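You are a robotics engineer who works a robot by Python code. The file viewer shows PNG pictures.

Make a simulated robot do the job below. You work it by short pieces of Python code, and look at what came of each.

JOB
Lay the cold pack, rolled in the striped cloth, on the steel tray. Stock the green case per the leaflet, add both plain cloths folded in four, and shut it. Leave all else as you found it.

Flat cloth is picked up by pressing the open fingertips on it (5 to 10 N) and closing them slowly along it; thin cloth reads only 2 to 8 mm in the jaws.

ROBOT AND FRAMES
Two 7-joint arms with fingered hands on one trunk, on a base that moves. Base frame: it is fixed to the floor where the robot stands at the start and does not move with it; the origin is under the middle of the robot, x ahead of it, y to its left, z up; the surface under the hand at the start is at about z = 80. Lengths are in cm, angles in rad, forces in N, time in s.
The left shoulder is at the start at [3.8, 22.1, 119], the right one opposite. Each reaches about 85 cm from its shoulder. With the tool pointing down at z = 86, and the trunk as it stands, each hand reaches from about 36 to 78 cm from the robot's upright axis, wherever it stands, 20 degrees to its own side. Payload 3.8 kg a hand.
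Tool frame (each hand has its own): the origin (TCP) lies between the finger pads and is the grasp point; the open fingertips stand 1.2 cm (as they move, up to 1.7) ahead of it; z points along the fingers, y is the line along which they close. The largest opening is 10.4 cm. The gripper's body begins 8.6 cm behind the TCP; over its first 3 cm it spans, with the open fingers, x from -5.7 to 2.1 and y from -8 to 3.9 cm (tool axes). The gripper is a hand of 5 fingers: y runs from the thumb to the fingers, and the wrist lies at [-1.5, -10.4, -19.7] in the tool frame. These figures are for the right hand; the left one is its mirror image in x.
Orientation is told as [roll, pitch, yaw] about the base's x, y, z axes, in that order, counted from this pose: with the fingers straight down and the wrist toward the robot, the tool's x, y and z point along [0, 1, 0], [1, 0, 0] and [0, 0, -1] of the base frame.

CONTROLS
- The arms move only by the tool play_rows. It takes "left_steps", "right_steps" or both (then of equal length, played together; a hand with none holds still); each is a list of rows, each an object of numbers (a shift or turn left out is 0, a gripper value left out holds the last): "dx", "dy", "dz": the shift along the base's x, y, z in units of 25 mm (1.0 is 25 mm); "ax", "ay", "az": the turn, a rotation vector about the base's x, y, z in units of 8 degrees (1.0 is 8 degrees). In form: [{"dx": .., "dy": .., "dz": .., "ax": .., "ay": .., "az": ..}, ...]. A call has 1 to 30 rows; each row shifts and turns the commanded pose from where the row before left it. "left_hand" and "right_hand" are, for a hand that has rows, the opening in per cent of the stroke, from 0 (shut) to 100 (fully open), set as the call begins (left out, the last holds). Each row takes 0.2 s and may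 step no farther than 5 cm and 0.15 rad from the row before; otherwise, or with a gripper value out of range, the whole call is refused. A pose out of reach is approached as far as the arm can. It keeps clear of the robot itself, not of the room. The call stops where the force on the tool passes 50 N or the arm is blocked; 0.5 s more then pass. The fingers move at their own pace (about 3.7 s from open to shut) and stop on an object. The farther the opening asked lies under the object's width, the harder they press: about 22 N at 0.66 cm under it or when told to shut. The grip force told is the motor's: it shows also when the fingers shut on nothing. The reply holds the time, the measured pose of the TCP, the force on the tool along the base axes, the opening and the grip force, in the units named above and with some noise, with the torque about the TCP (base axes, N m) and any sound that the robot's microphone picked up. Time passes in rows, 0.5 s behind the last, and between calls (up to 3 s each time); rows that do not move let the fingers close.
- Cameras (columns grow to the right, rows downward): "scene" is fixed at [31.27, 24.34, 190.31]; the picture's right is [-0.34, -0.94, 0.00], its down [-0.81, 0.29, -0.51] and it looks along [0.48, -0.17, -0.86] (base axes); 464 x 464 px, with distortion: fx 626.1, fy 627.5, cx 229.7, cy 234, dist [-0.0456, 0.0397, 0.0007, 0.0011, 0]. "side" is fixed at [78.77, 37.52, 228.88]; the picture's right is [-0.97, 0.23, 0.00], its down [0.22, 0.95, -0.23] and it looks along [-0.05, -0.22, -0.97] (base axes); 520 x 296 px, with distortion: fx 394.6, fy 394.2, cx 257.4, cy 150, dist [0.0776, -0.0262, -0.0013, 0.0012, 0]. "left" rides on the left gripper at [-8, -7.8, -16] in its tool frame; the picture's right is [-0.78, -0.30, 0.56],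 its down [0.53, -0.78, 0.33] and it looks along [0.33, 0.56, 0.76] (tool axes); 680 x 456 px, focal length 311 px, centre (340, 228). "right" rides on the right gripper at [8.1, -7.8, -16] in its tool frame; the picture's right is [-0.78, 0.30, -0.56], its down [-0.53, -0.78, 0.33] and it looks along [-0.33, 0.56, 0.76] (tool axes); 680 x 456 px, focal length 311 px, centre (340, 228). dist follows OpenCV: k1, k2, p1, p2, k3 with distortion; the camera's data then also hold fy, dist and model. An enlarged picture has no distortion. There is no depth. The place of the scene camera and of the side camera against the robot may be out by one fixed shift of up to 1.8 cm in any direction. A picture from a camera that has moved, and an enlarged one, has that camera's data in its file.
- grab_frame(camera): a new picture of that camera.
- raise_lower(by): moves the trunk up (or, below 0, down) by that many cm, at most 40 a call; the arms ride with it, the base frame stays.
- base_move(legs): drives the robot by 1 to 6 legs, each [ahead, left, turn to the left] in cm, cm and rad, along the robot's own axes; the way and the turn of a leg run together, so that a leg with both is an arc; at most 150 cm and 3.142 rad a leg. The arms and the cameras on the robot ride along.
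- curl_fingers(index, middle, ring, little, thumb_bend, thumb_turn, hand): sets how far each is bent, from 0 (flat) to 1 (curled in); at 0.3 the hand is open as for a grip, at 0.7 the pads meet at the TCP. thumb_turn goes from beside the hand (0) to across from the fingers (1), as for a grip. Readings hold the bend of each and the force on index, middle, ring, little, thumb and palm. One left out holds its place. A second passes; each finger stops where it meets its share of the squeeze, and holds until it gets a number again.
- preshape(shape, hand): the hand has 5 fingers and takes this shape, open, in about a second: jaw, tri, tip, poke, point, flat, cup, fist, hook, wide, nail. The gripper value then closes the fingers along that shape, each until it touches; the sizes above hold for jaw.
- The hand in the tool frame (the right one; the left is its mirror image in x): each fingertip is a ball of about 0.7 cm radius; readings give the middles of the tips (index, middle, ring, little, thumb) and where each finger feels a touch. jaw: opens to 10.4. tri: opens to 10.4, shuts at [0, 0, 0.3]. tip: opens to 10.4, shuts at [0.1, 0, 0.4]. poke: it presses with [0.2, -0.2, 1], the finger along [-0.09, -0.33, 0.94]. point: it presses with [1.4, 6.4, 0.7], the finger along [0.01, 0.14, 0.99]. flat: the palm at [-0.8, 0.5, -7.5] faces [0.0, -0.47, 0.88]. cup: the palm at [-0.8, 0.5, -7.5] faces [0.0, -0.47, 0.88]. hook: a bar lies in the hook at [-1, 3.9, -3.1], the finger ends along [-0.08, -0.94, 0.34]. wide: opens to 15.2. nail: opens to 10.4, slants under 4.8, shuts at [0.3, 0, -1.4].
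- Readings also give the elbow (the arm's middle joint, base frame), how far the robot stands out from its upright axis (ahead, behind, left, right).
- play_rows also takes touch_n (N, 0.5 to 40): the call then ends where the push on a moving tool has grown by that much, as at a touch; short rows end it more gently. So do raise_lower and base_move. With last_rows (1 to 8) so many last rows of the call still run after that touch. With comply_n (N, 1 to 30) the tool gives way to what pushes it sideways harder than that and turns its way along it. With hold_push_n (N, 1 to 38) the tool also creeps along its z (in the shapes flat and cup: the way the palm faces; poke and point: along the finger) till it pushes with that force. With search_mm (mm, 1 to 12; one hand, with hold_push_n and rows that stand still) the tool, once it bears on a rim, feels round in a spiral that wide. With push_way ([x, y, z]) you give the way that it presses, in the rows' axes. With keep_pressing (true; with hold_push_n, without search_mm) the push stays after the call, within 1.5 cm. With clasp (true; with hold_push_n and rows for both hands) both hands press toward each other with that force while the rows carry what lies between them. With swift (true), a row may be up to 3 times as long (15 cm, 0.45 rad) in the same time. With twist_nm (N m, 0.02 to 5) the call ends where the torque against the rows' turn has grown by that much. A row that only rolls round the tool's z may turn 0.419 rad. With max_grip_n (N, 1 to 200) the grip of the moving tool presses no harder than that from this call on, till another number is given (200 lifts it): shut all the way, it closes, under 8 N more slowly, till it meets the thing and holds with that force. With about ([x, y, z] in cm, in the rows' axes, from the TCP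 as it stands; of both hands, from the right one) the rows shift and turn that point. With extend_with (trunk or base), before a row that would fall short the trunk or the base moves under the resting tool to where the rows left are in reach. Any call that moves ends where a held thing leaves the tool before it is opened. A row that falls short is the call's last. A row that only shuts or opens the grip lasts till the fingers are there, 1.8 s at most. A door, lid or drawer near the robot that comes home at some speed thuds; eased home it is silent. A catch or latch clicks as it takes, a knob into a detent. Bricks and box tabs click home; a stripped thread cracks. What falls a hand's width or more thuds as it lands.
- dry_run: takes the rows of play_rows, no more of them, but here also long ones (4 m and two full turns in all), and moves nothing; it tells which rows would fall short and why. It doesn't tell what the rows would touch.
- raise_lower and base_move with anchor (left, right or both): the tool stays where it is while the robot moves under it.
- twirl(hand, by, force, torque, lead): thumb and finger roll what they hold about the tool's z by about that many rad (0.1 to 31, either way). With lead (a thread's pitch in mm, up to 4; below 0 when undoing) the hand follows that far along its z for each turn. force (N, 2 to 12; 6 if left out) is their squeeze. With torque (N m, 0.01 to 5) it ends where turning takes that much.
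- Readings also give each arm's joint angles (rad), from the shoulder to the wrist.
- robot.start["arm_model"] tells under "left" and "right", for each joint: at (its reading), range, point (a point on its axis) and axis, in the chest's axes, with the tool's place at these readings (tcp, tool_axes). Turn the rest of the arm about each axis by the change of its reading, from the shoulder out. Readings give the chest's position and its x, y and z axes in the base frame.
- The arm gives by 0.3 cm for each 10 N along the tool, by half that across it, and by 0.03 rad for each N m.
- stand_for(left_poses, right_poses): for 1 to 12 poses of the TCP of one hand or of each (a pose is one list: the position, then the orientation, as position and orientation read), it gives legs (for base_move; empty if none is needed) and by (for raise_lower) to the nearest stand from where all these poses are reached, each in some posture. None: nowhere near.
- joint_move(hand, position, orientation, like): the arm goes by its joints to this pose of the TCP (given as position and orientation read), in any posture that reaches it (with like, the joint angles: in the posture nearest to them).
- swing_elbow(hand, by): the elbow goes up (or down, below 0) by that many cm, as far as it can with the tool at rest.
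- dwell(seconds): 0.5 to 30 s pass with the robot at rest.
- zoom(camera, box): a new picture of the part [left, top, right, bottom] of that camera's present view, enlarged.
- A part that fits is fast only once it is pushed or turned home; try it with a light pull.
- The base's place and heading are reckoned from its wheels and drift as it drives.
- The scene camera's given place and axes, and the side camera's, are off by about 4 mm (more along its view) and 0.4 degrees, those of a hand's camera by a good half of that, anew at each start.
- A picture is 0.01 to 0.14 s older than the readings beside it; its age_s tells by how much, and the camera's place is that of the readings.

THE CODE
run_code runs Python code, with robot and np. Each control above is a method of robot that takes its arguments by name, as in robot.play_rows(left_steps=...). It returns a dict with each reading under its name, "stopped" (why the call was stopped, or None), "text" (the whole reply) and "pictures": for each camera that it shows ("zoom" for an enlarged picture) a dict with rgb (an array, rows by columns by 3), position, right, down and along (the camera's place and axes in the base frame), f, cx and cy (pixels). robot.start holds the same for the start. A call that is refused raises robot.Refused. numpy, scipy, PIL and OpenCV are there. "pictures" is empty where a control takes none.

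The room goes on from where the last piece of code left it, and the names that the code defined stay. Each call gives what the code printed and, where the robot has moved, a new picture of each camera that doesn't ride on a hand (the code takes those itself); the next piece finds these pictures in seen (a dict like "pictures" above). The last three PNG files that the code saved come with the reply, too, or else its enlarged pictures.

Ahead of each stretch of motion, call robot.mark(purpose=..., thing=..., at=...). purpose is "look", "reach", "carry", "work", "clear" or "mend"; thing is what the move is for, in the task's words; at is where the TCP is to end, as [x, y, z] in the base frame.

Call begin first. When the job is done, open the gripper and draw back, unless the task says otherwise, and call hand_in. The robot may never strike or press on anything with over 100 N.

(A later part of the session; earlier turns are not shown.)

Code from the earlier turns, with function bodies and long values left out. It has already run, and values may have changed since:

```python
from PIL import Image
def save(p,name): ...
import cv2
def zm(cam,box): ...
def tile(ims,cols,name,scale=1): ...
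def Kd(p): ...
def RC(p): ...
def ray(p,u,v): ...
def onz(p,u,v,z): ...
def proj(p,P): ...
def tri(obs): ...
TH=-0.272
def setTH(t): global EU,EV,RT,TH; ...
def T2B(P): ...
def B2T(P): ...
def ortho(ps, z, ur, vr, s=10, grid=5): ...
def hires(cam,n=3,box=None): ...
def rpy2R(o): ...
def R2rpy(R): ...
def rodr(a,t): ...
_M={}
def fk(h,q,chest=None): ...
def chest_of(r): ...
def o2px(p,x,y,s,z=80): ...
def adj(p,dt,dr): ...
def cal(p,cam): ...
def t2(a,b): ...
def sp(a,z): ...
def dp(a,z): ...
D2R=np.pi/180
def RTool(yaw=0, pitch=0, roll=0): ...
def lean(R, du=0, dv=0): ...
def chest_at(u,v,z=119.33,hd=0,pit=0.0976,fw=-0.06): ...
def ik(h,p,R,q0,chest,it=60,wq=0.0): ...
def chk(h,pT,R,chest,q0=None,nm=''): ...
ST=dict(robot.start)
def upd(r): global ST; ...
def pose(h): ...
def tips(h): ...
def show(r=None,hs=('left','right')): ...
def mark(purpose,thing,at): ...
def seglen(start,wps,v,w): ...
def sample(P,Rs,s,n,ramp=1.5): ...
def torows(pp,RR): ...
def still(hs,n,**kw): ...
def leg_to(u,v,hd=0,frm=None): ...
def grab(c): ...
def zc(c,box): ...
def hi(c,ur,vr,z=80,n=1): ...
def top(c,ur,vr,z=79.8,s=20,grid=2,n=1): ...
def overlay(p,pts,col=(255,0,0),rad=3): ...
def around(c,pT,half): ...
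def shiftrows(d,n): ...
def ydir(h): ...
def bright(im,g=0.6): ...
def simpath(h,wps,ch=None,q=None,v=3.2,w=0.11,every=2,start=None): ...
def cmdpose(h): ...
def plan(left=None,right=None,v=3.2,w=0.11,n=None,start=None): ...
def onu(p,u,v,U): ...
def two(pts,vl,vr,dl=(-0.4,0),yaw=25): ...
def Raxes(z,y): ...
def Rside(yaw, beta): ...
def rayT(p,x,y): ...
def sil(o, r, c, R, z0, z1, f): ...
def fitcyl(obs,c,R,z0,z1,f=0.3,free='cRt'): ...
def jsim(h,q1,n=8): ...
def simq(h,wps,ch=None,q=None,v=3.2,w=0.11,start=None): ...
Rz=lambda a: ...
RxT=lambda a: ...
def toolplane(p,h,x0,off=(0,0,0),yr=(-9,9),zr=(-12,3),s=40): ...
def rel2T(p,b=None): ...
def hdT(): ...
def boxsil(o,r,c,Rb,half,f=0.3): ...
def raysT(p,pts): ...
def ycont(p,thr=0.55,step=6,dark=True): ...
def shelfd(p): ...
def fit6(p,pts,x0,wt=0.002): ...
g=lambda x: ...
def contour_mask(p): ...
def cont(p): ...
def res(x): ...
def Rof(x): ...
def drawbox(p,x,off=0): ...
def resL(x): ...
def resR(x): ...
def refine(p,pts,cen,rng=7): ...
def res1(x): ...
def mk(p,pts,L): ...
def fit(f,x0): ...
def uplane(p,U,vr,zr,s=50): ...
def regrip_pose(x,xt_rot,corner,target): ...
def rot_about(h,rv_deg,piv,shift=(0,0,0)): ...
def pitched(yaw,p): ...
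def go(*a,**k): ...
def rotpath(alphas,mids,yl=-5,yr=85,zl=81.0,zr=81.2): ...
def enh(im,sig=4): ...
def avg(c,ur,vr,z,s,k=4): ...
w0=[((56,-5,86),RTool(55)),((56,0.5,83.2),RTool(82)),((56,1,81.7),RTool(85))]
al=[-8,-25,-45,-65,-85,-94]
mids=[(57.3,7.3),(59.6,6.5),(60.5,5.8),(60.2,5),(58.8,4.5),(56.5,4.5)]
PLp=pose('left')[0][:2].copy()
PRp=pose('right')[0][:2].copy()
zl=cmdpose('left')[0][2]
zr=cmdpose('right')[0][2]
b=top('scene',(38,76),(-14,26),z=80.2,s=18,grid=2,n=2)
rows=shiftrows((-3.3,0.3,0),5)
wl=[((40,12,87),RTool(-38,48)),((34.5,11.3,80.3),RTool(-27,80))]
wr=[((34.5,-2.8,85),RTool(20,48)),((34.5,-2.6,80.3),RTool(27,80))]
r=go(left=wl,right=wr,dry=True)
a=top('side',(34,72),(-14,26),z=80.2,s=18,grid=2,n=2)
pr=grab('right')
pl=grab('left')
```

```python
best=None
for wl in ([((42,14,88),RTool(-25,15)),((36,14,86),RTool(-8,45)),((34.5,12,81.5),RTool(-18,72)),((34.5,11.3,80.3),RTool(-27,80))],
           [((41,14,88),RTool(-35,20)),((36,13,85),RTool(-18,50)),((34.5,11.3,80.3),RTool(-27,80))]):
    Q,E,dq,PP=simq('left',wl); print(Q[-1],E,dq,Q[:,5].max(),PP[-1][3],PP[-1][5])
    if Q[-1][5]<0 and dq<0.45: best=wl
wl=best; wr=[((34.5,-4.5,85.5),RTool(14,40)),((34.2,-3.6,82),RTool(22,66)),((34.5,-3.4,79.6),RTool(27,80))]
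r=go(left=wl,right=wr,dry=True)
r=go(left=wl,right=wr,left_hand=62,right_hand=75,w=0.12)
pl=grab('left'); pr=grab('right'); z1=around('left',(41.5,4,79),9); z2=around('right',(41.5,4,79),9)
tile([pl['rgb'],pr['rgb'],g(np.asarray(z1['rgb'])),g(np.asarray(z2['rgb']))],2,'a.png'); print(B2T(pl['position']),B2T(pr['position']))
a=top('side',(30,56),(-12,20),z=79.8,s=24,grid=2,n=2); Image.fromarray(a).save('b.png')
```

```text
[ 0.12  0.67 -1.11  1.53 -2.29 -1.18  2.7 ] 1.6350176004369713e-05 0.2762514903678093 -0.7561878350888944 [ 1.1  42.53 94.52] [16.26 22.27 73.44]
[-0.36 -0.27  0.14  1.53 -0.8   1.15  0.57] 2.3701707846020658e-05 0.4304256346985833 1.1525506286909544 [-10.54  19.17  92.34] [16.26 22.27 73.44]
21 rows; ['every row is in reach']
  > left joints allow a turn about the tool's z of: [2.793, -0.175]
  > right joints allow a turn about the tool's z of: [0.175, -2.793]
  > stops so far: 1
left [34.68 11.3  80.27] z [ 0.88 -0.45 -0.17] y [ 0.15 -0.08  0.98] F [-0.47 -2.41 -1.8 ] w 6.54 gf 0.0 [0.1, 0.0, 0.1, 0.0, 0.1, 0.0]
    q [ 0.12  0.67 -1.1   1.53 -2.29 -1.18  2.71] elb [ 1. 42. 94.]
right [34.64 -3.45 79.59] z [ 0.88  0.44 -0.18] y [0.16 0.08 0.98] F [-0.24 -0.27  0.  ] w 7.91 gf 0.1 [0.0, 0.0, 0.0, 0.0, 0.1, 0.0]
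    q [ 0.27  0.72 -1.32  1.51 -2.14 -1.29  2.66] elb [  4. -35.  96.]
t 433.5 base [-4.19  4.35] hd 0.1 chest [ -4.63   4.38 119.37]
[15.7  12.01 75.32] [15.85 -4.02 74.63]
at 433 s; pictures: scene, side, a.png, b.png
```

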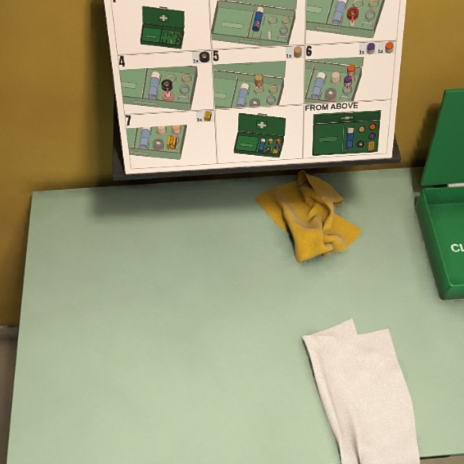

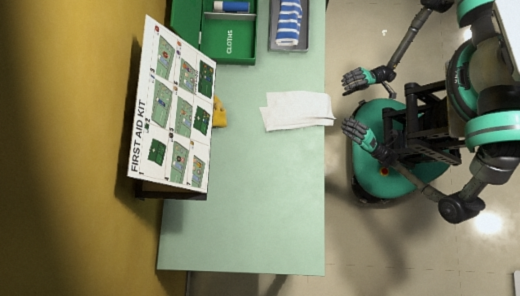

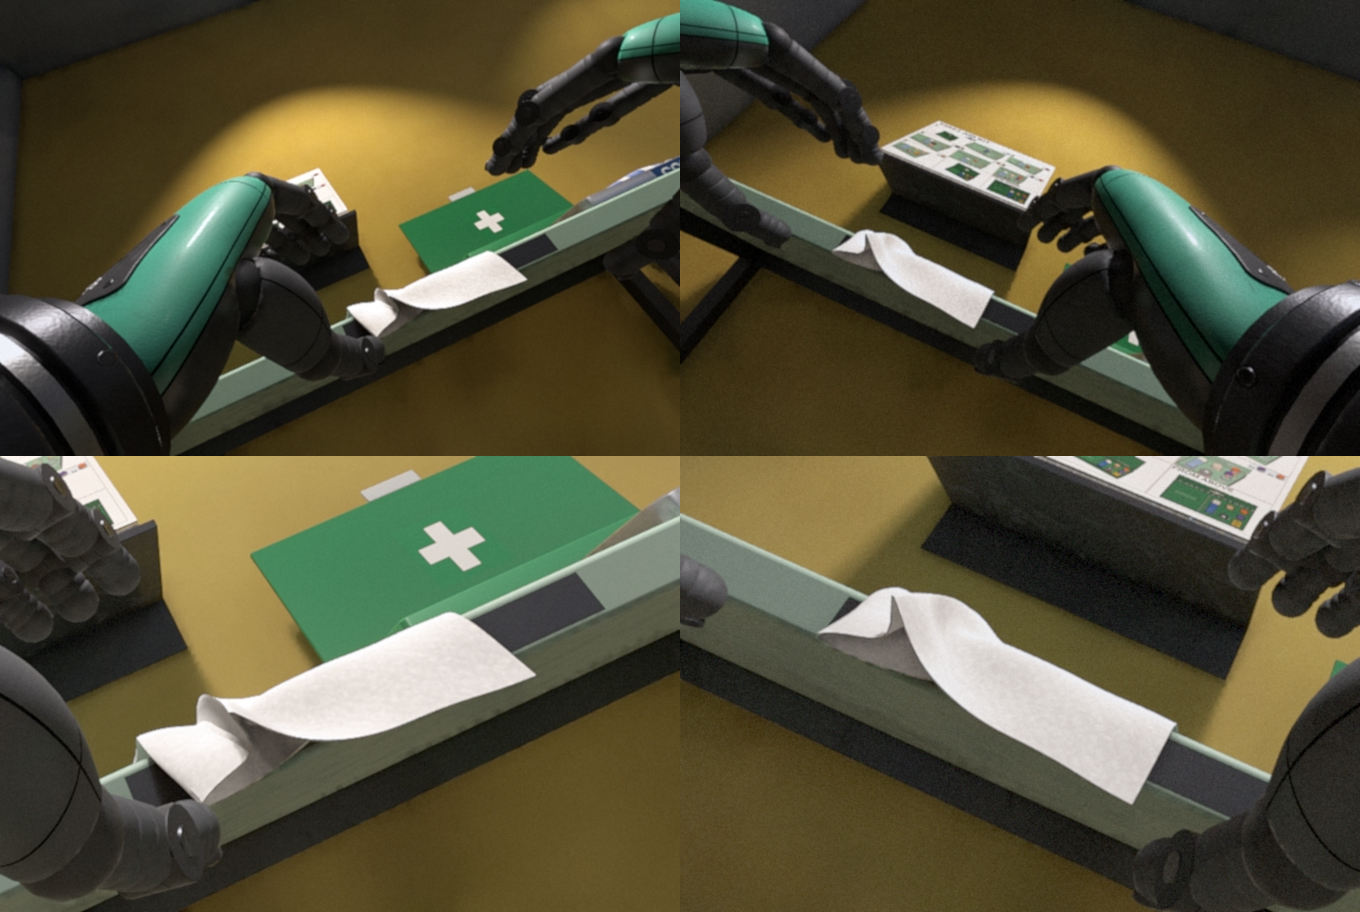

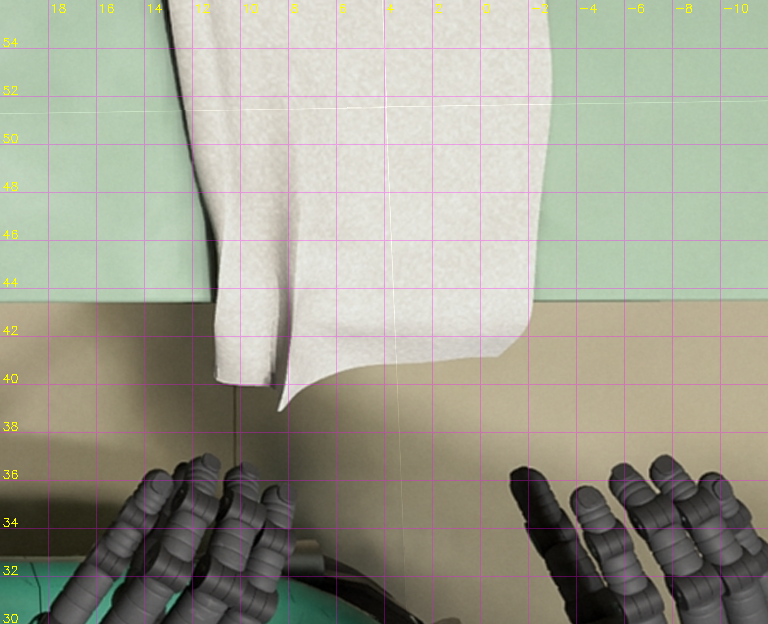

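```python
z=around('side',(37,4,79),12); im=np.asarray(z['rgb']).astype(np.uint8).copy(); im=cv2.resize(g(im),None,fx=2,fy=2,interpolation=cv2.INTER_CUBIC)
sc=z['f']/150*2
for h in('left','right'):
    for t in tips(h):
        uv=proj(z,T2B(t))[0]*2+0.5; cv2.circle(im,(int(uv[0]),int(uv[1])),int(0.7*sc),(255,0,0),1)
Image.fromarray(im).save('a.png'); print(sc,tips('left')[[0,1,4]],tips('right')[[0,1,4]])
# table face in each hand camera's own frame: lower edge (z known from the top edge and 2.5 thickness)
for h,pz in(('left',z1),('right',z2)):
    a=uplane(pz,43.4,(-8,16),(73,84),36); Image.fromarray(a).save(h[0]+'.png')
```

```text
26.473333333333333 [[35.37 10.32 84.05]
 [36.12 11.79 84.02]
 [34.36 11.47 76.22]] [[35.49 -2.39 84.04]
 [36.18 -3.9  83.95]
 [34.14 -3.68 74.95]]
at 433 s; pictures: a.png, l.png, r.png
```

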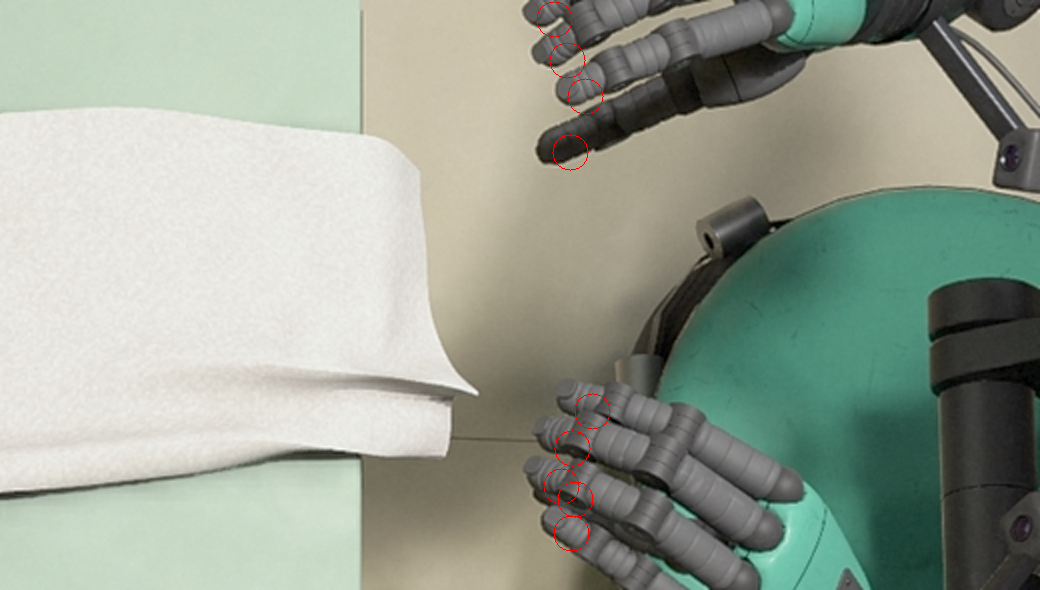

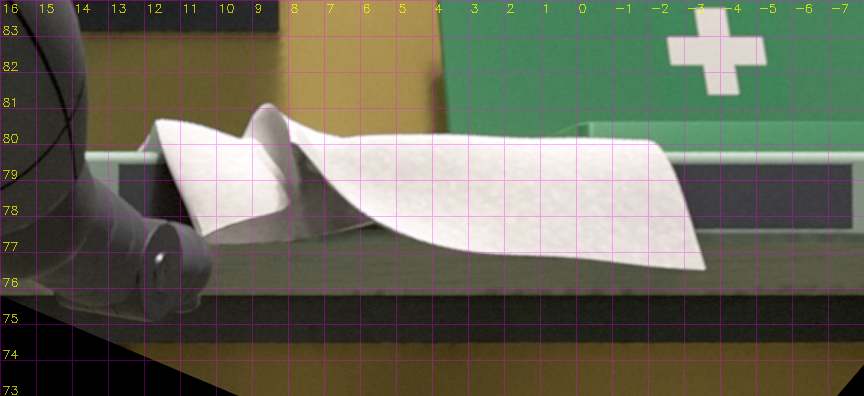

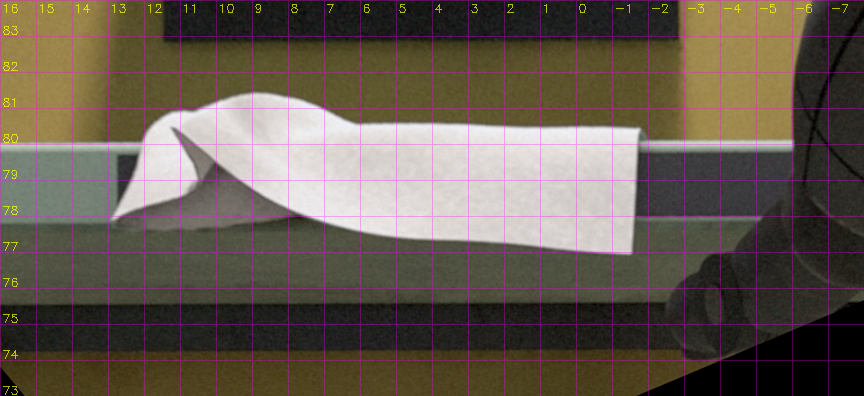

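```python
REl=RTool(-27,80); REr=RTool(27,80)
r=go(left=[((38.5,10.6,79.9),REl),((41.0,10.1,79.9),REl)],right=[((38.5,-0.6,79.8),REr),((41.25,0.5,79.8),REr)],v=1.8,quiet=True)
mark('work','white cloth, take the end',(41,5,80.5))
r=go(left=[((41.0,10.1,80.5),REl)],right=[((41.25,0.5,80.6),REr)],n=4,hold=7,left_hand=0,right_hand=30,max_grip_n=18); print(tips('left')[[0,1,4]],tips('right')[[0,1,4]])
z1=around('left',(41.5,4,79),9); z2=around('right',(41.5,4,79),9)
r=go(left=[((39.2,10.1,80.7),REl)],n=3)
z3=around('left',(41.5,4,79),9); z4=around('right',(41.5,4,79),9)
tile([g(np.asarray(x['rgb'])) for x in (z1,z2,z3,z4)],2,'a.png')
a=top('side',(30,70),(-12,20),z=80.2,s=20,grid=2,n=2); Image.fromarray(a).save('b.png')
```

```text
> left joints allow a turn about the tool's z of: [2.793, -0.698]
  > right joints allow a turn about the tool's z of: [0.873, -2.793]
  > stops so far: 1
left [41.   10.14 80.53] z [ 0.88 -0.44 -0.18] y [ 0.16 -0.08  0.98] F [-0.5  -2.32 -1.7 ] w 0.0 gf 9.7 [0.0, 0.1, 0.0, 0.0, 0.1, 0.0]
    q [ 0.26  0.58 -1.09  1.4  -2.26 -1.11  2.76] elb [ 5. 40. 94.]
right [41.22  0.48 80.55] z [ 0.87  0.45 -0.18] y [0.16 0.08 0.98] F [-0.07 -0.12  0.  ] w 2.99 gf 0.0 [0.0, 0.0, 0.0, 0.2, 0.0, 0.1]
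    q [ 0.39  0.58 -1.29  1.39 -2.11 -1.17  2.68] elb [  8. -31.  94.]
t 438.4 base [-4.18  4.36] hd 0.1 chest [ -4.6    4.37 119.37]
[[41.16  9.28 80.93]
 [42.04 10.85 80.85]
 [41.3  10.07 79.41]] [[41.62  1.48 82.67]
 [42.37 -0.11 82.72]
 [41.14  0.45 78.13]]
  > left joints allow a turn about the tool's z of: [2.793, -0.873]
  > stops so far: 1
left [39.22 10.1  80.64] z [ 0.88 -0.45 -0.17] y [ 0.16 -0.07  0.99] F [-0.41 -2.61 -1.8 ] w 0.0 gf 18.0 [0.1, 0.0, 0.0, 0.0, 0.0, 0.0]
    q [ 0.22  0.6  -1.1   1.45 -2.26 -1.13  2.75] elb [ 4. 41. 94.]
t 439.8 base [-4.18  4.36] hd 0.1 chest [ -4.59   4.38 119.37]
at 440 s; pictures: scene, side, a.png, b.png
```

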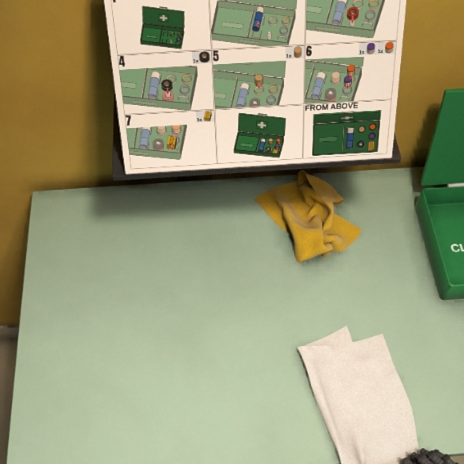

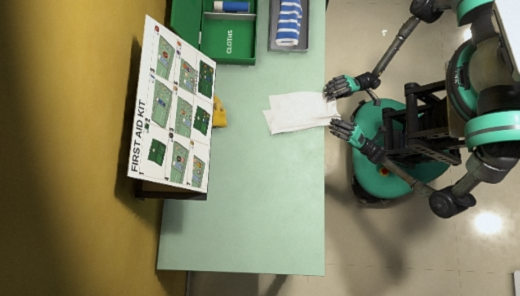

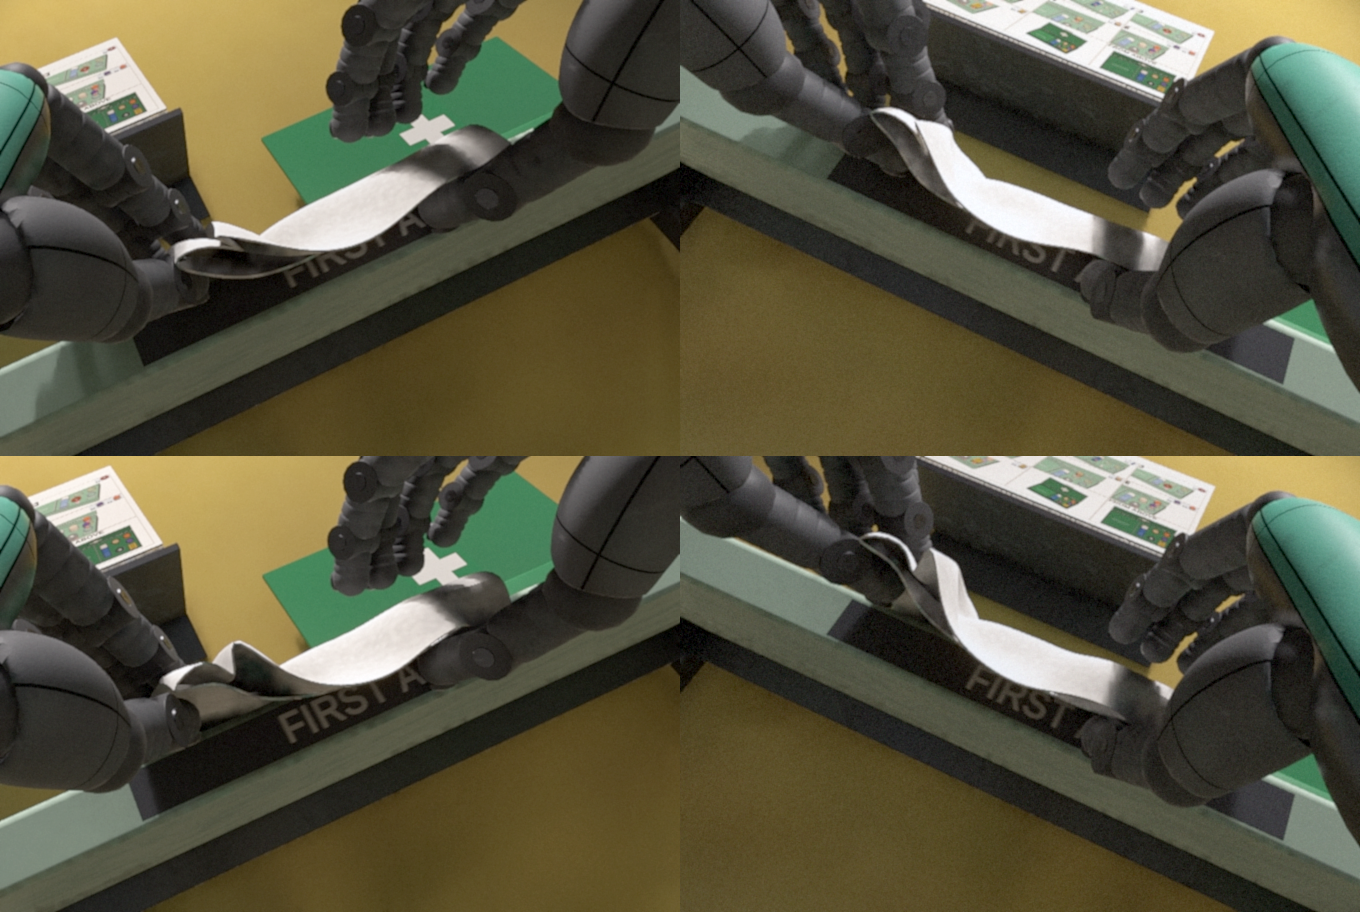

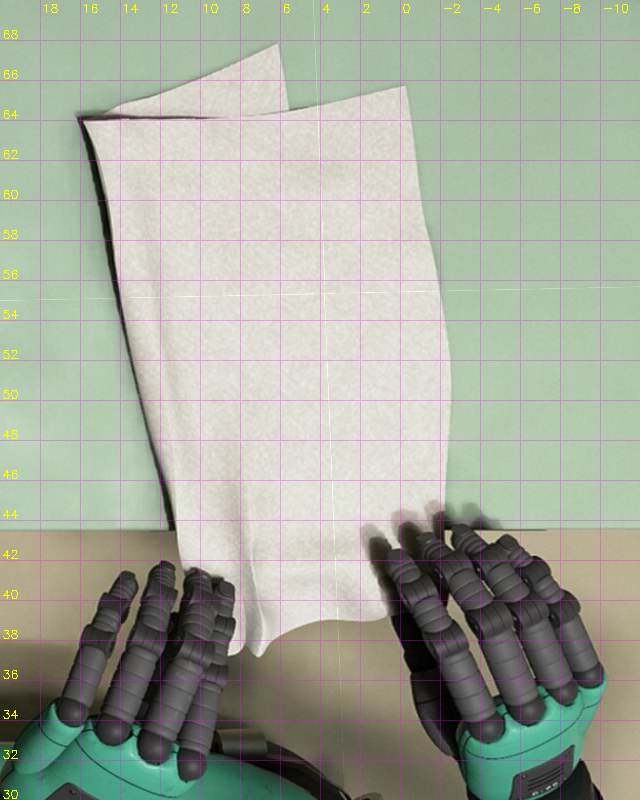

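```python
r=go(right=[((41.3,0.6,80.5),REr)],n=1,hold=6,right_hand=0,max_grip_n=18); print(tips('left')[[0,1,4]],tips('right')[[0,1,4]])
z3=around('left',(41.5,2,79.5),6); z4=around('right',(41.5,2,79.5),6)
tile([g(np.asarray(x['rgb'])) for x in (z3,z4)],2,'a.png')
def pair(u,v,z,p,sp=9.7,yaw=27,du=(-0.25,0),dv=(0.15,0),hd=0):
    # both hands share a sideways splay; p = pitch about the line between them
    out=[]
    for s,a,b in((1,du[0],dv[0]),(-1,du[1],dv[1])):
        R=Rz(hd)@lean(RTool(-s*yaw,80),du=p-80); c,sn=np.cos(hd*D2R),np.sin(hd*D2R)
        out.append((np.array([u+a-sn*s*sp/2,v+b+c*s*sp/2,z]),R))
    return out
def pairs(L,**k):
    o=[pair(*x,**k) for x in L]; return [a[0] for a in o],[a[1] for a in o]
for p in (80,60,45,30,15):
    (pl_,Rl),(pr_,Rr)=pair(60,0,95,p)
    print(p,'z',B2T(Rl[:,2]),'cam',pl_+B2T(Rl@np.array([-8,-7.8,-16])),'wrist',pl_+B2T(Rl@np.array([1.5,-10.4,-19.7])))
wl,wr=pairs([(41,5.2,86,75),(43,5.2,98,62),(47,5.2,108,50)])
for h,w in (('left',wl),('right',wr)):
    Q,E,dq,PP=simq(h,w); print(h,Q[-1],E,dq,PP[-1][3],PP[-1][5])
```

```text
> right joints allow a turn about the tool's z of: [0.873, -2.793]
  > stops so far: 1
right [41.36  0.64 80.55] z [ 0.88  0.45 -0.17] y [0.15 0.08 0.99] F [-0.17 -0.15  1.1 ] w 0.0 gf 17.4 [0.1, 0.0, 0.0, 0.0, 0.0, 0.0]
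    q [ 0.39  0.56 -1.29  1.37 -2.11 -1.18  2.68] elb [  8. -31.  94.]
t 441.7 base [-4.18  4.36] hd 0.1 chest [ -4.62   4.38 119.37]
[[39.59  9.66 81.2 ]
 [40.18 10.93 81.02]
 [39.54 10.12 79.9 ]] [[41.52  1.57 80.84]
 [42.28 -0.15 80.88]
 [41.56  0.77 79.59]]
80 z [ 0.88 -0.45 -0.17] cam [40.87  5.64 90.1 ] wrist [41.54 15.96 88.18]
60 z [ 0.77 -0.45 -0.46] cam [40.33  5.64 96.85] wrist [40.3  15.96 94.82]
45 z [ 0.62 -0.45 -0.65] cam [ 41.47   5.64 101.81] wrist [40.92 15.96 99.86]
30 z [ 0.43 -0.45 -0.78] cam [ 43.86   5.64 106.31] wrist [ 42.82  15.96 104.57]
15 z [ 0.21 -0.45 -0.87] cam [ 47.33   5.64 110.04] wrist [ 45.87  15.96 108.63]
left [ 0.63  0.92 -0.78  2.34 -0.17 -0.74  1.37] 1.3492976689069761e-05 0.36060282416427203 [ 10.9   48.53 103.45] [ 27.52  21.17 111.18]
right [ 0.77  0.91 -0.93  2.32 -0.21 -0.79  1.46] 2.2427932642386016e-05 0.28445177051145243 [ 13.06 -39.36 104.66] [ 27.78 -10.63 111.18]
at 442 s; pictures: scene, side, a.png
```

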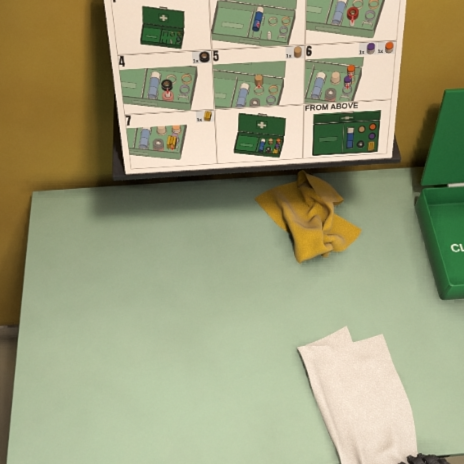

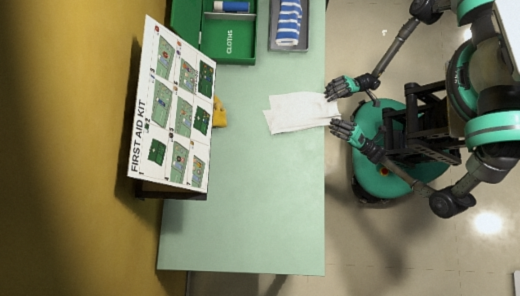

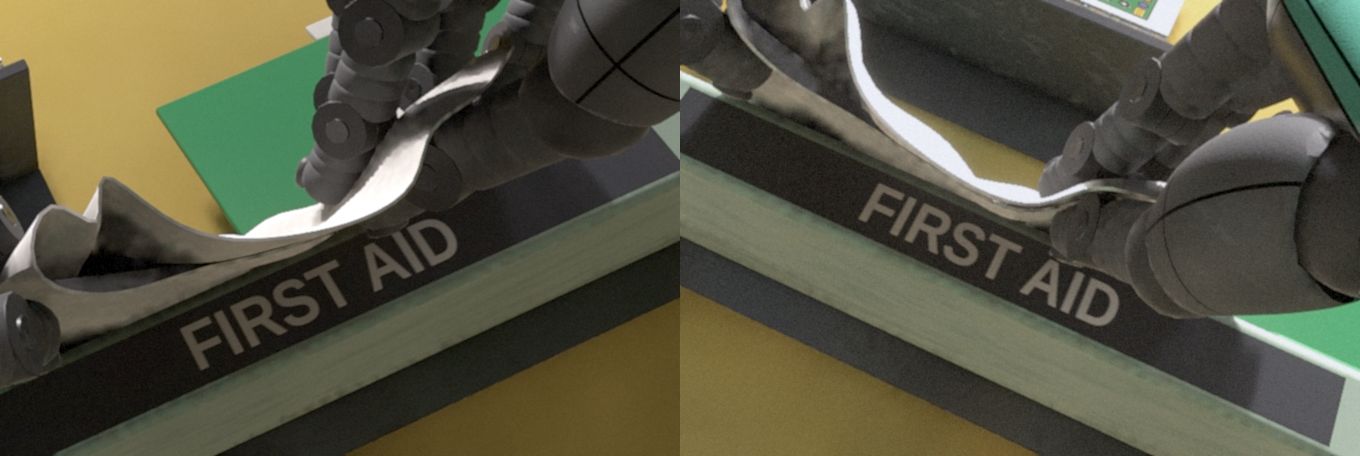

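```python
mark('carry','white cloth',(51,5.2,114))
def pairs(L,dzr=0,**k):
    o=[pair(*x,**k) for x in L]; return [a[0] for a in o],[(a[1][0]+[0,0,dzr],a[1][1]) for a in o]
wl,wr=pairs([(41,5.3,85,77),(45,5.3,96,66),(49.5,5.3,107,56),(50.5,5.3,114,52)],dzr=-0.5,sp=9.8)
for h,w in (('left',wl),('right',wr)):
    Q,E,dq,PP=simq(h,w,v=2.4); print(h,Q[-1],E,dq,Q[:,5].max())
r=go(left=wl,right=wr,v=2.4,dry=True)
r=go(left=wl,right=wr,v=2.4)
r=upd(robot.dwell(seconds=0.5))
pl=grab('left'); pr=grab('right'); z1=around('scene',(52,5,100),19); z2=around('side',(52,5,100),19)
tile([pl['rgb'],pr['rgb'],z1['rgb'],z2['rgb']],2,'a.png')
```

```text
left [ 0.9   0.92 -0.84  2.26  0.02 -0.75  1.33] 2.415020277961011e-05 0.2661691829157762 -0.4383833415167811
right [ 1.    0.89 -0.97  2.23 -0.05 -0.79  1.42] 2.4728401338802636e-05 0.20511307245447452 -0.6169066609962442
17 rows; ['every row is in reach']
  > left joints allow a turn about the tool's z of: [5.585, -1.571]
  > right joints allow a turn about the tool's z of: [1.571, -5.76]
  > stops so far: 1
left [ 50.27  10.31 114.02] z [ 0.69 -0.44 -0.57] y [ 0.6  -0.08  0.8 ] F [-0.26 -2.77 -1.7 ] w 0.0 gf 17.8 [0.0, 0.1, 0.1, 0.0, 0.1, 0.0]
    q [ 0.91  0.92 -0.85  2.26  0.01 -0.75  1.34] elb [ 15.  48. 107.]
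right [ 50.5    0.44 113.52] z [ 0.7   0.45 -0.56] y [0.59 0.08 0.8 ] F [0.38 1.25 0.  ] w 0.0 gf 18.2 [0.0, 0.0, 0.0, 0.0, 0.0, 0.0]
    q [ 1.    0.89 -0.98  2.23 -0.06 -0.79  1.42] elb [ 16. -39. 108.]
t 446.6 base [-4.18  4.36] hd 0.1 chest [ -4.59   4.38 119.4 ]
at 447 s; pictures: scene, side, a.png
```

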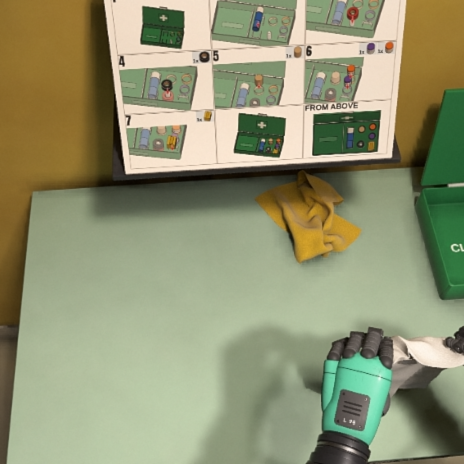

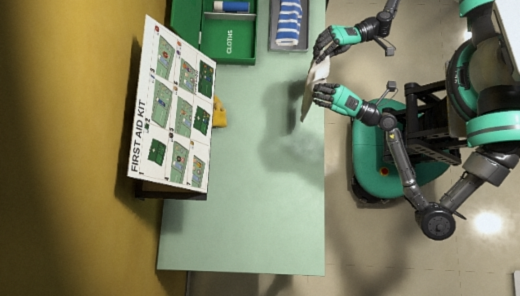

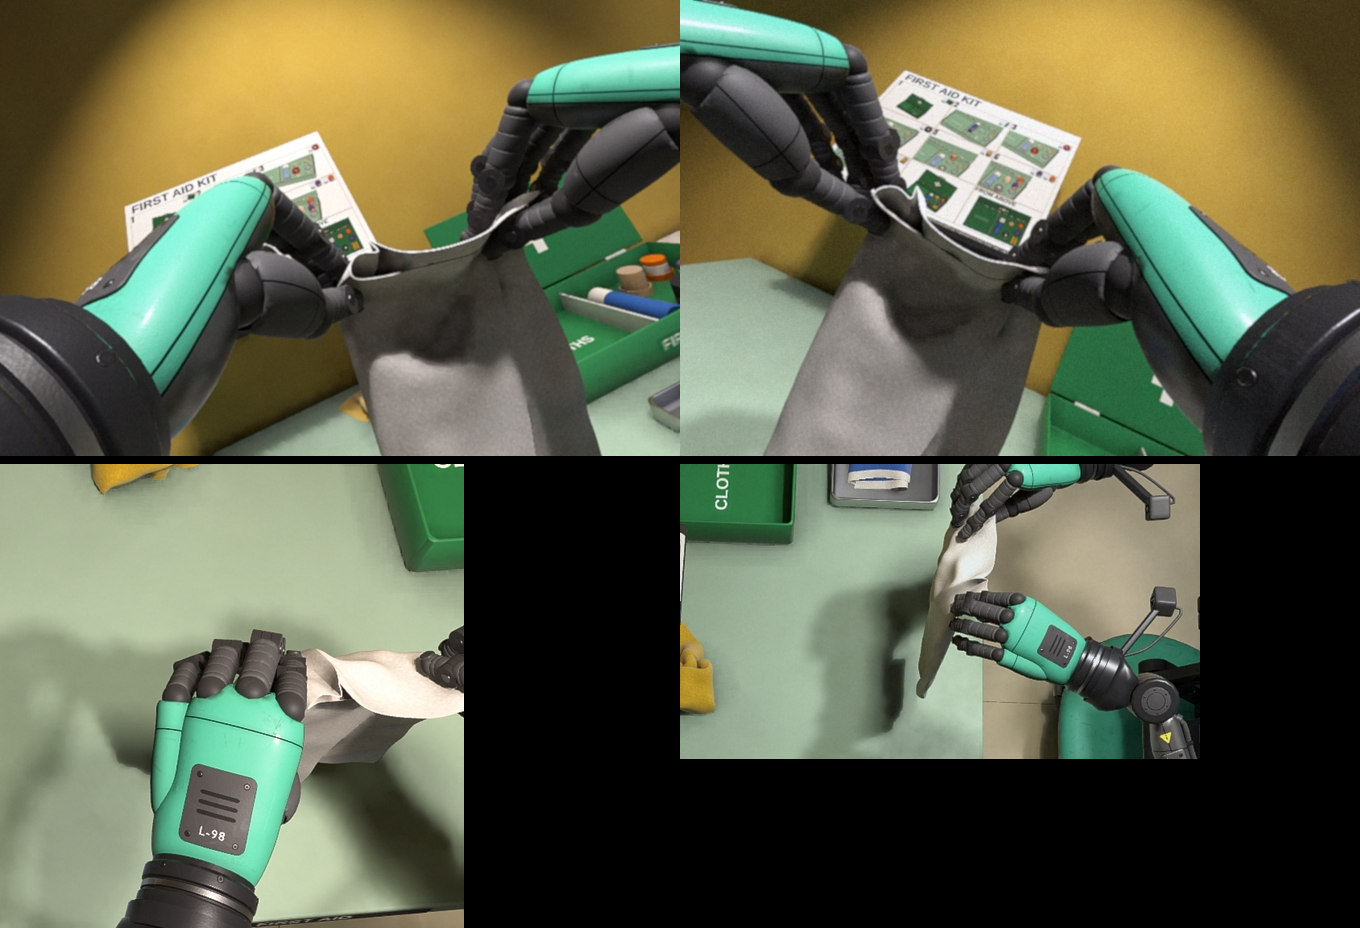

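```python
a=uplane(pl,52.0,(-10,22),(84,118),22); b=uplane(pr,52.0,(-10,22),(84,118),22)
zs=around('scene',(52,5,92),13); zd=around('side',(53,8,92),13)
tile([a,b],2,'a.png'); tile([cv2.resize(g(np.asarray(zs['rgb'])),None,fx=1.6,fy=1.6),cv2.resize(g(np.asarray(zd['rgb'])),None,fx=1.9,fy=1.9)],2,'b.png')
```

```text
at 447 s; pictures: a.png, b.png
```

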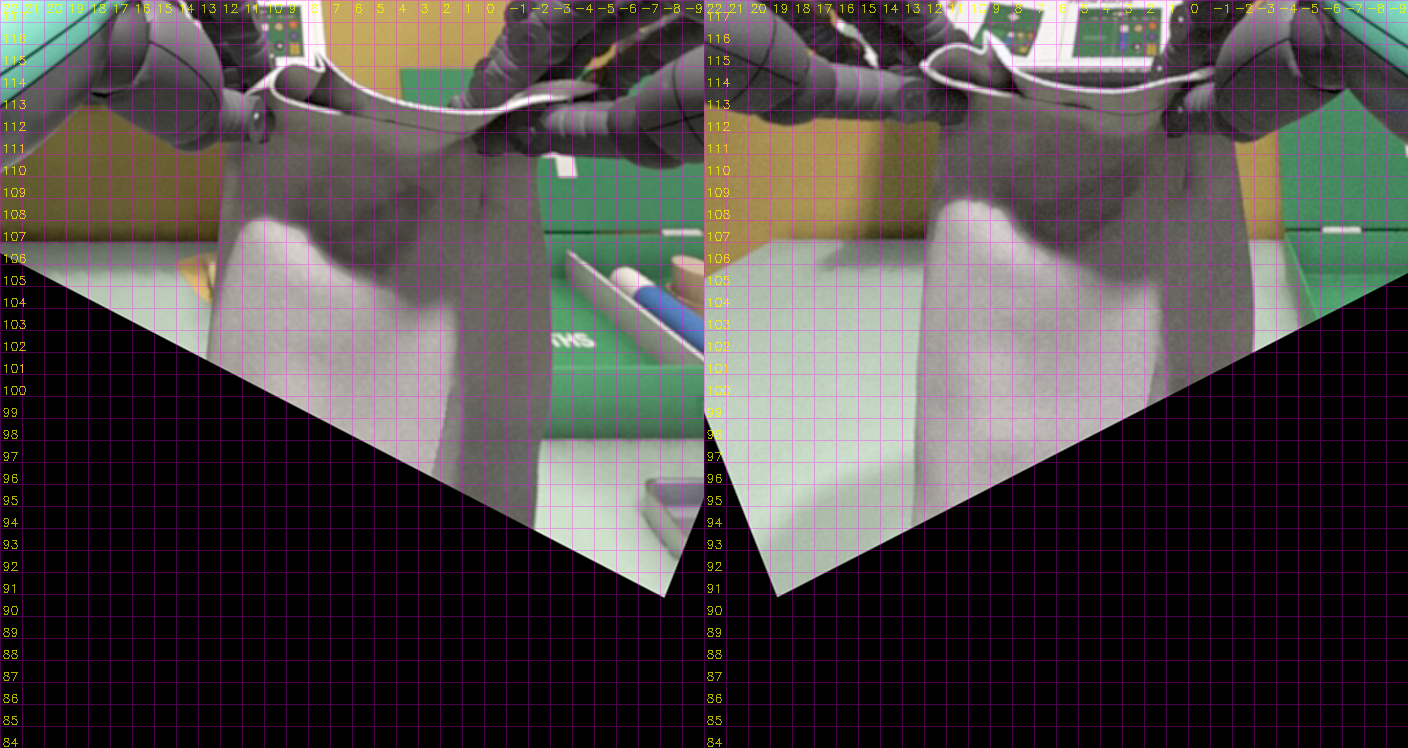

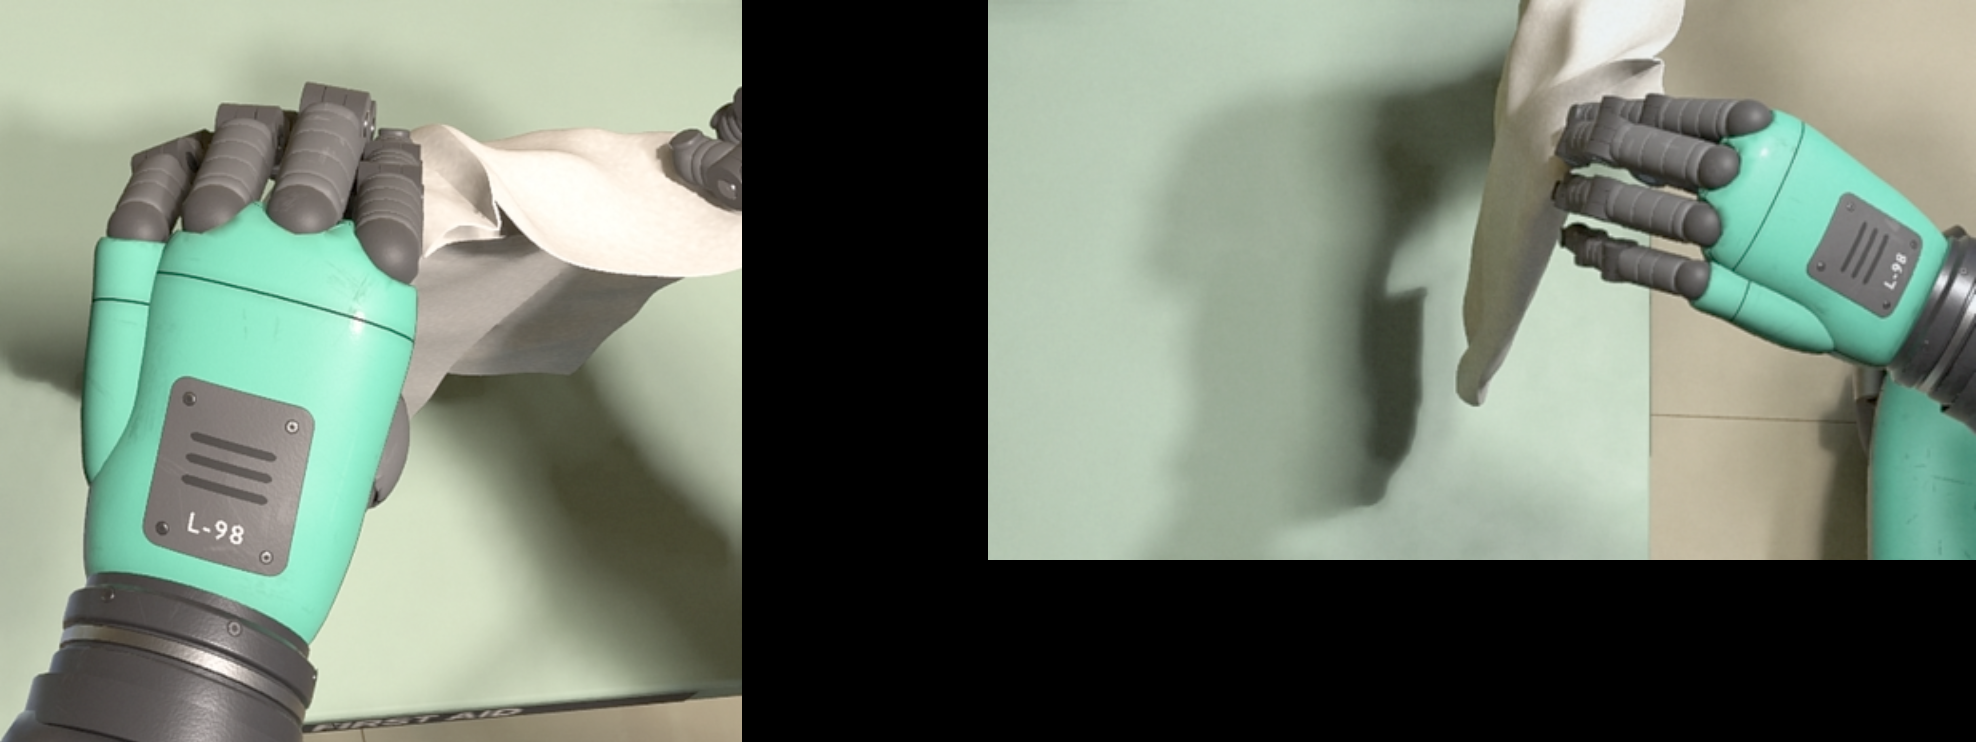

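```python
def ride(p,R,b0,b1):
    a=(b1[2]-b0[2])*D2R; d=np.array(p[:2])-b0[:2]; c,s=np.cos(a),np.sin(a)
    return np.array([b1[0]+c*d[0]-s*d[1],b1[1]+s*d[0]+c*d[1],p[2]]),Rz(b1[2]-b0[2])@R
def baseT():
    bb=ST['robot x, y, heading']; return np.r_[B2T([bb[0],bb[1],0])[:2],(bb[2]-TH)/D2R]
def simfrom(b1,wl=None,wr=None,v=2.4,w=0.11):
    b1=np.array(b1,float); st={h:ride(*pose(h),baseT(),b1) for h in('left','right')}; ch=chest_at(b1[0],b1[1],hd=b1[2],fw=-0.3)
    for h,w_ in (('left',wl),('right',wr)):
        if not w_: continue
        Q,E,dq,PP=simq(h,w_,ch=ch,start=st,v=v,w=w); rg=_M[h][5]; mg=np.minimum(Q-rg[:,0],rg[:,1]-Q).min(0)
        print(h,'start',st[h][0].round(1),'end',Q[-1],'E %.2f dq %.2f'%(E,dq),'margin',mg.round(2),'j6max %.2f'%Q[:,5].max(),'wr',PP[-1][5].round(),'elb',PP[-1][3].round())
def pairs2(L,dzr=0,**k):
    o=[pair(*x[:4],hd=x[4],**k) for x in L]; return [a[0] for a in o],[(a[1][0]+[0,0,dzr],a[1][1]) for a in o]
for b1 in [(2,28,-50),(5,30,-55),(8,32,-60)]:
    wl,wr=pairs2([(47.5,-9,109,50,-85),(47.3,-6,103,48,-88),(47,4,92,44,-90),(47,12,84.5,41,-90),(47,16,82.4,40,-90)],sp=9.8)
    print(b1); simfrom(b1,wl,wr)
```

```text
(2, 28, -50)
left start [ 41.5  -9.9 114. ] end [ 1.31  1.3  -2.1   1.4   0.39  1.11  0.96] E 0.00 dq 0.45 margin [1.19 1.26 0.46 0.26 2.29 0.9  1.63] j6max 1.11 wr [63. 35. 89.] elb [ 48.  50. 114.]
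right start [ 34.1 -16.4 113.5] end [ 0.36 -0.4  -1.49  1.01 -1.18 -1.74  1.97] E 4.59 dq 0.20 margin [1.51 0.   0.95 0.28 1.68 0.15 1.02] j6max -0.79 wr [30. 32. 87.] elb [ 3. 15. 94.]
(5, 30, -55)
left start [ 41.1 -11.2 114. ] end [ 1.21  1.43 -2.02  1.56  0.42  1.01  0.88] E 0.00 dq 0.43 margin [1.27 1.13 0.54 0.26 2.35 1.   1.63] j6max 1.01 wr [63. 35. 89.] elb [ 52.  52. 115.]
right start [ 33.1 -17.1 113.5] end [ 0.5  -0.39 -1.72  1.13 -0.92 -1.84  2.02] E 0.00 dq 0.20 margin [1.65 0.02 0.85 0.28 1.94 0.17 0.98] j6max -0.79 wr [31. 34. 89.] elb [ 6. 14. 95.]
(8, 32, -60)
left start [ 40.3 -12.2 114. ] end [ 1.02  1.53 -1.89  1.7   0.5   0.94  0.76] E 0.00 dq 0.33 margin [1.42 1.04 0.68 0.26 2.36 1.07 1.65] j6max 0.94 wr [63. 35. 89.] elb [ 55.  52. 116.]
right start [ 31.9 -17.3 113.5] end [ 0.49 -0.28 -1.75  1.29 -0.95 -1.82  1.98] E 0.00 dq 0.17 margin [1.64 0.12 0.82 0.28 1.91 0.19 1.02] j6max -0.79 wr [31. 34. 89.] elb [ 5. 15. 94.]
at 447 s; pictures: none, as the robot has not moved
```

```python
for hd in (-25,-15,0):
    c,s=np.cos(hd*D2R),np.sin(hd*D2R); P=lambda d:(46.5+d*c,8.0+d*s)
    L=[(*P(19),110.5,52,hd*0.8),(*P(21.5),105,50,hd),(*P(13),93.5,45,hd),(*P(4.5),85.3,41,hd),(*P(0),82.5,40,hd)]
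    wl,wr=pairs2(L,sp=9.8,dzr=0)
    print(hd); simfrom(baseT(),wl,wr)
```

```text
-25
left start [ 50.3  10.3 114. ] end [ 0.78  0.91 -1.3   1.59  0.54  0.29  0.74] E 0.00 dq 0.14 margin [1.47 0.86 0.96 0.26 2.32 1.25 1.66] j6max 0.33 wr [36. 30. 89.] elb [ 13.  48. 104.]
right start [ 50.5   0.5 113.5] end [ 0.48  0.48 -1.26  1.82 -0.92 -1.22  1.89] E 0.00 dq 0.08 margin [1.63 0.88 1.3  0.28 1.94 0.79 1.11] j6max -0.79 wr [23.  1. 89.] elb [ 10. -29.  94.]
-15
left start [ 50.3  10.3 114. ] end [ 0.32  0.8  -0.77  1.73  0.18  0.06  0.84] E 0.00 dq 0.13 margin [1.47 0.96 1.25 0.26 2.49 1.25 1.66] j6max 0.08 wr [33. 28. 89.] elb [ 6. 46. 98.]
right start [ 50.5   0.5 113.5] end [ 0.41  0.56 -1.14  1.86 -0.92 -0.94  1.86] E 0.00 dq 0.10 margin [1.56 0.94 1.43 0.28 1.94 1.07 1.14] j6max -0.70 wr [25. -3. 89.] elb [  9. -31.  94.]
0
left start [ 50.3  10.3 114. ] end [ 0.01  0.56 -0.5   1.88 -0.51 -0.19  1.27] E 0.00 dq 0.11 margin [1.17 0.97 1.61 0.26 2.35 1.25 1.66] j6max -0.19 wr [28. 24. 89.] elb [-0. 41. 93.]
right start [ 50.5   0.5 113.5] end [ 0.22  0.53 -0.79  1.83 -0.81 -0.4   1.6 ] E 0.00 dq 0.12 margin [1.37 0.85 1.52 0.28 2.06 1.22 1.4 ] j6max -0.35 wr [28. -8. 89.] elb [  5. -31.  93.]
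at 447 s; pictures: none, as the robot has not moved
```

```python
import inspect
print(baseT(),hdT())
for h in ['left','right']:
    print(h,pose(h))
```

```text
[-4.18  4.36  0.06] 0.05729577951308237
left (array([ 50.27,  10.31, 114.  ]), array([[ 0.63,  0.55,  0.55],
       [ 0.75, -0.24, -0.62],
       [-0.21,  0.8 , -0.56]]))
right (array([ 50.49,   0.45, 113.5 ]), array([[-0.15,  0.59,  0.79],
       [ 0.97, -0.08,  0.24],
       [ 0.21,  0.8 , -0.56]]))
at 447 s; pictures: none, as the robot has not moved
```

```python
a=grab('scene'); b=grab('side'); l=grab('left'); r_=grab('right')
tile([g(l['rgb']),g(r_['rgb'])],2,'a.png')
tile([a['rgb'],b['rgb']],2,'b.png',scale=1.8)
show()
```

```text
left [ 50.27  10.31 114.  ] z [ 0.69 -0.45 -0.56] y [ 0.6  -0.08  0.8 ] F [ 0.02 -2.69 -1.8 ] w 0.0 gf 17.9 [0.1, 0.0, 0.0, 0.1, 0.1, 0.1]
    q [ 0.91  0.92 -0.85  2.26  0.01 -0.75  1.34] elb [ 15.  48. 107.]
right [ 50.49   0.45 113.5 ] z [ 0.7   0.45 -0.56] y [0.59 0.08 0.8 ] F [ 0.35  1.34 -0.1 ] w 0.0 gf 17.7 [0.0, 0.0, 0.0, 0.1, 0.0, 0.0]
    q [ 1.    0.89 -0.98  2.23 -0.06 -0.79  1.42] elb [ 16. -39. 108.]
t 447.2 base [-4.18  4.36] hd 0.1 chest [ -4.6    4.37 119.4 ]
at 447 s; pictures: a.png, b.png
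```

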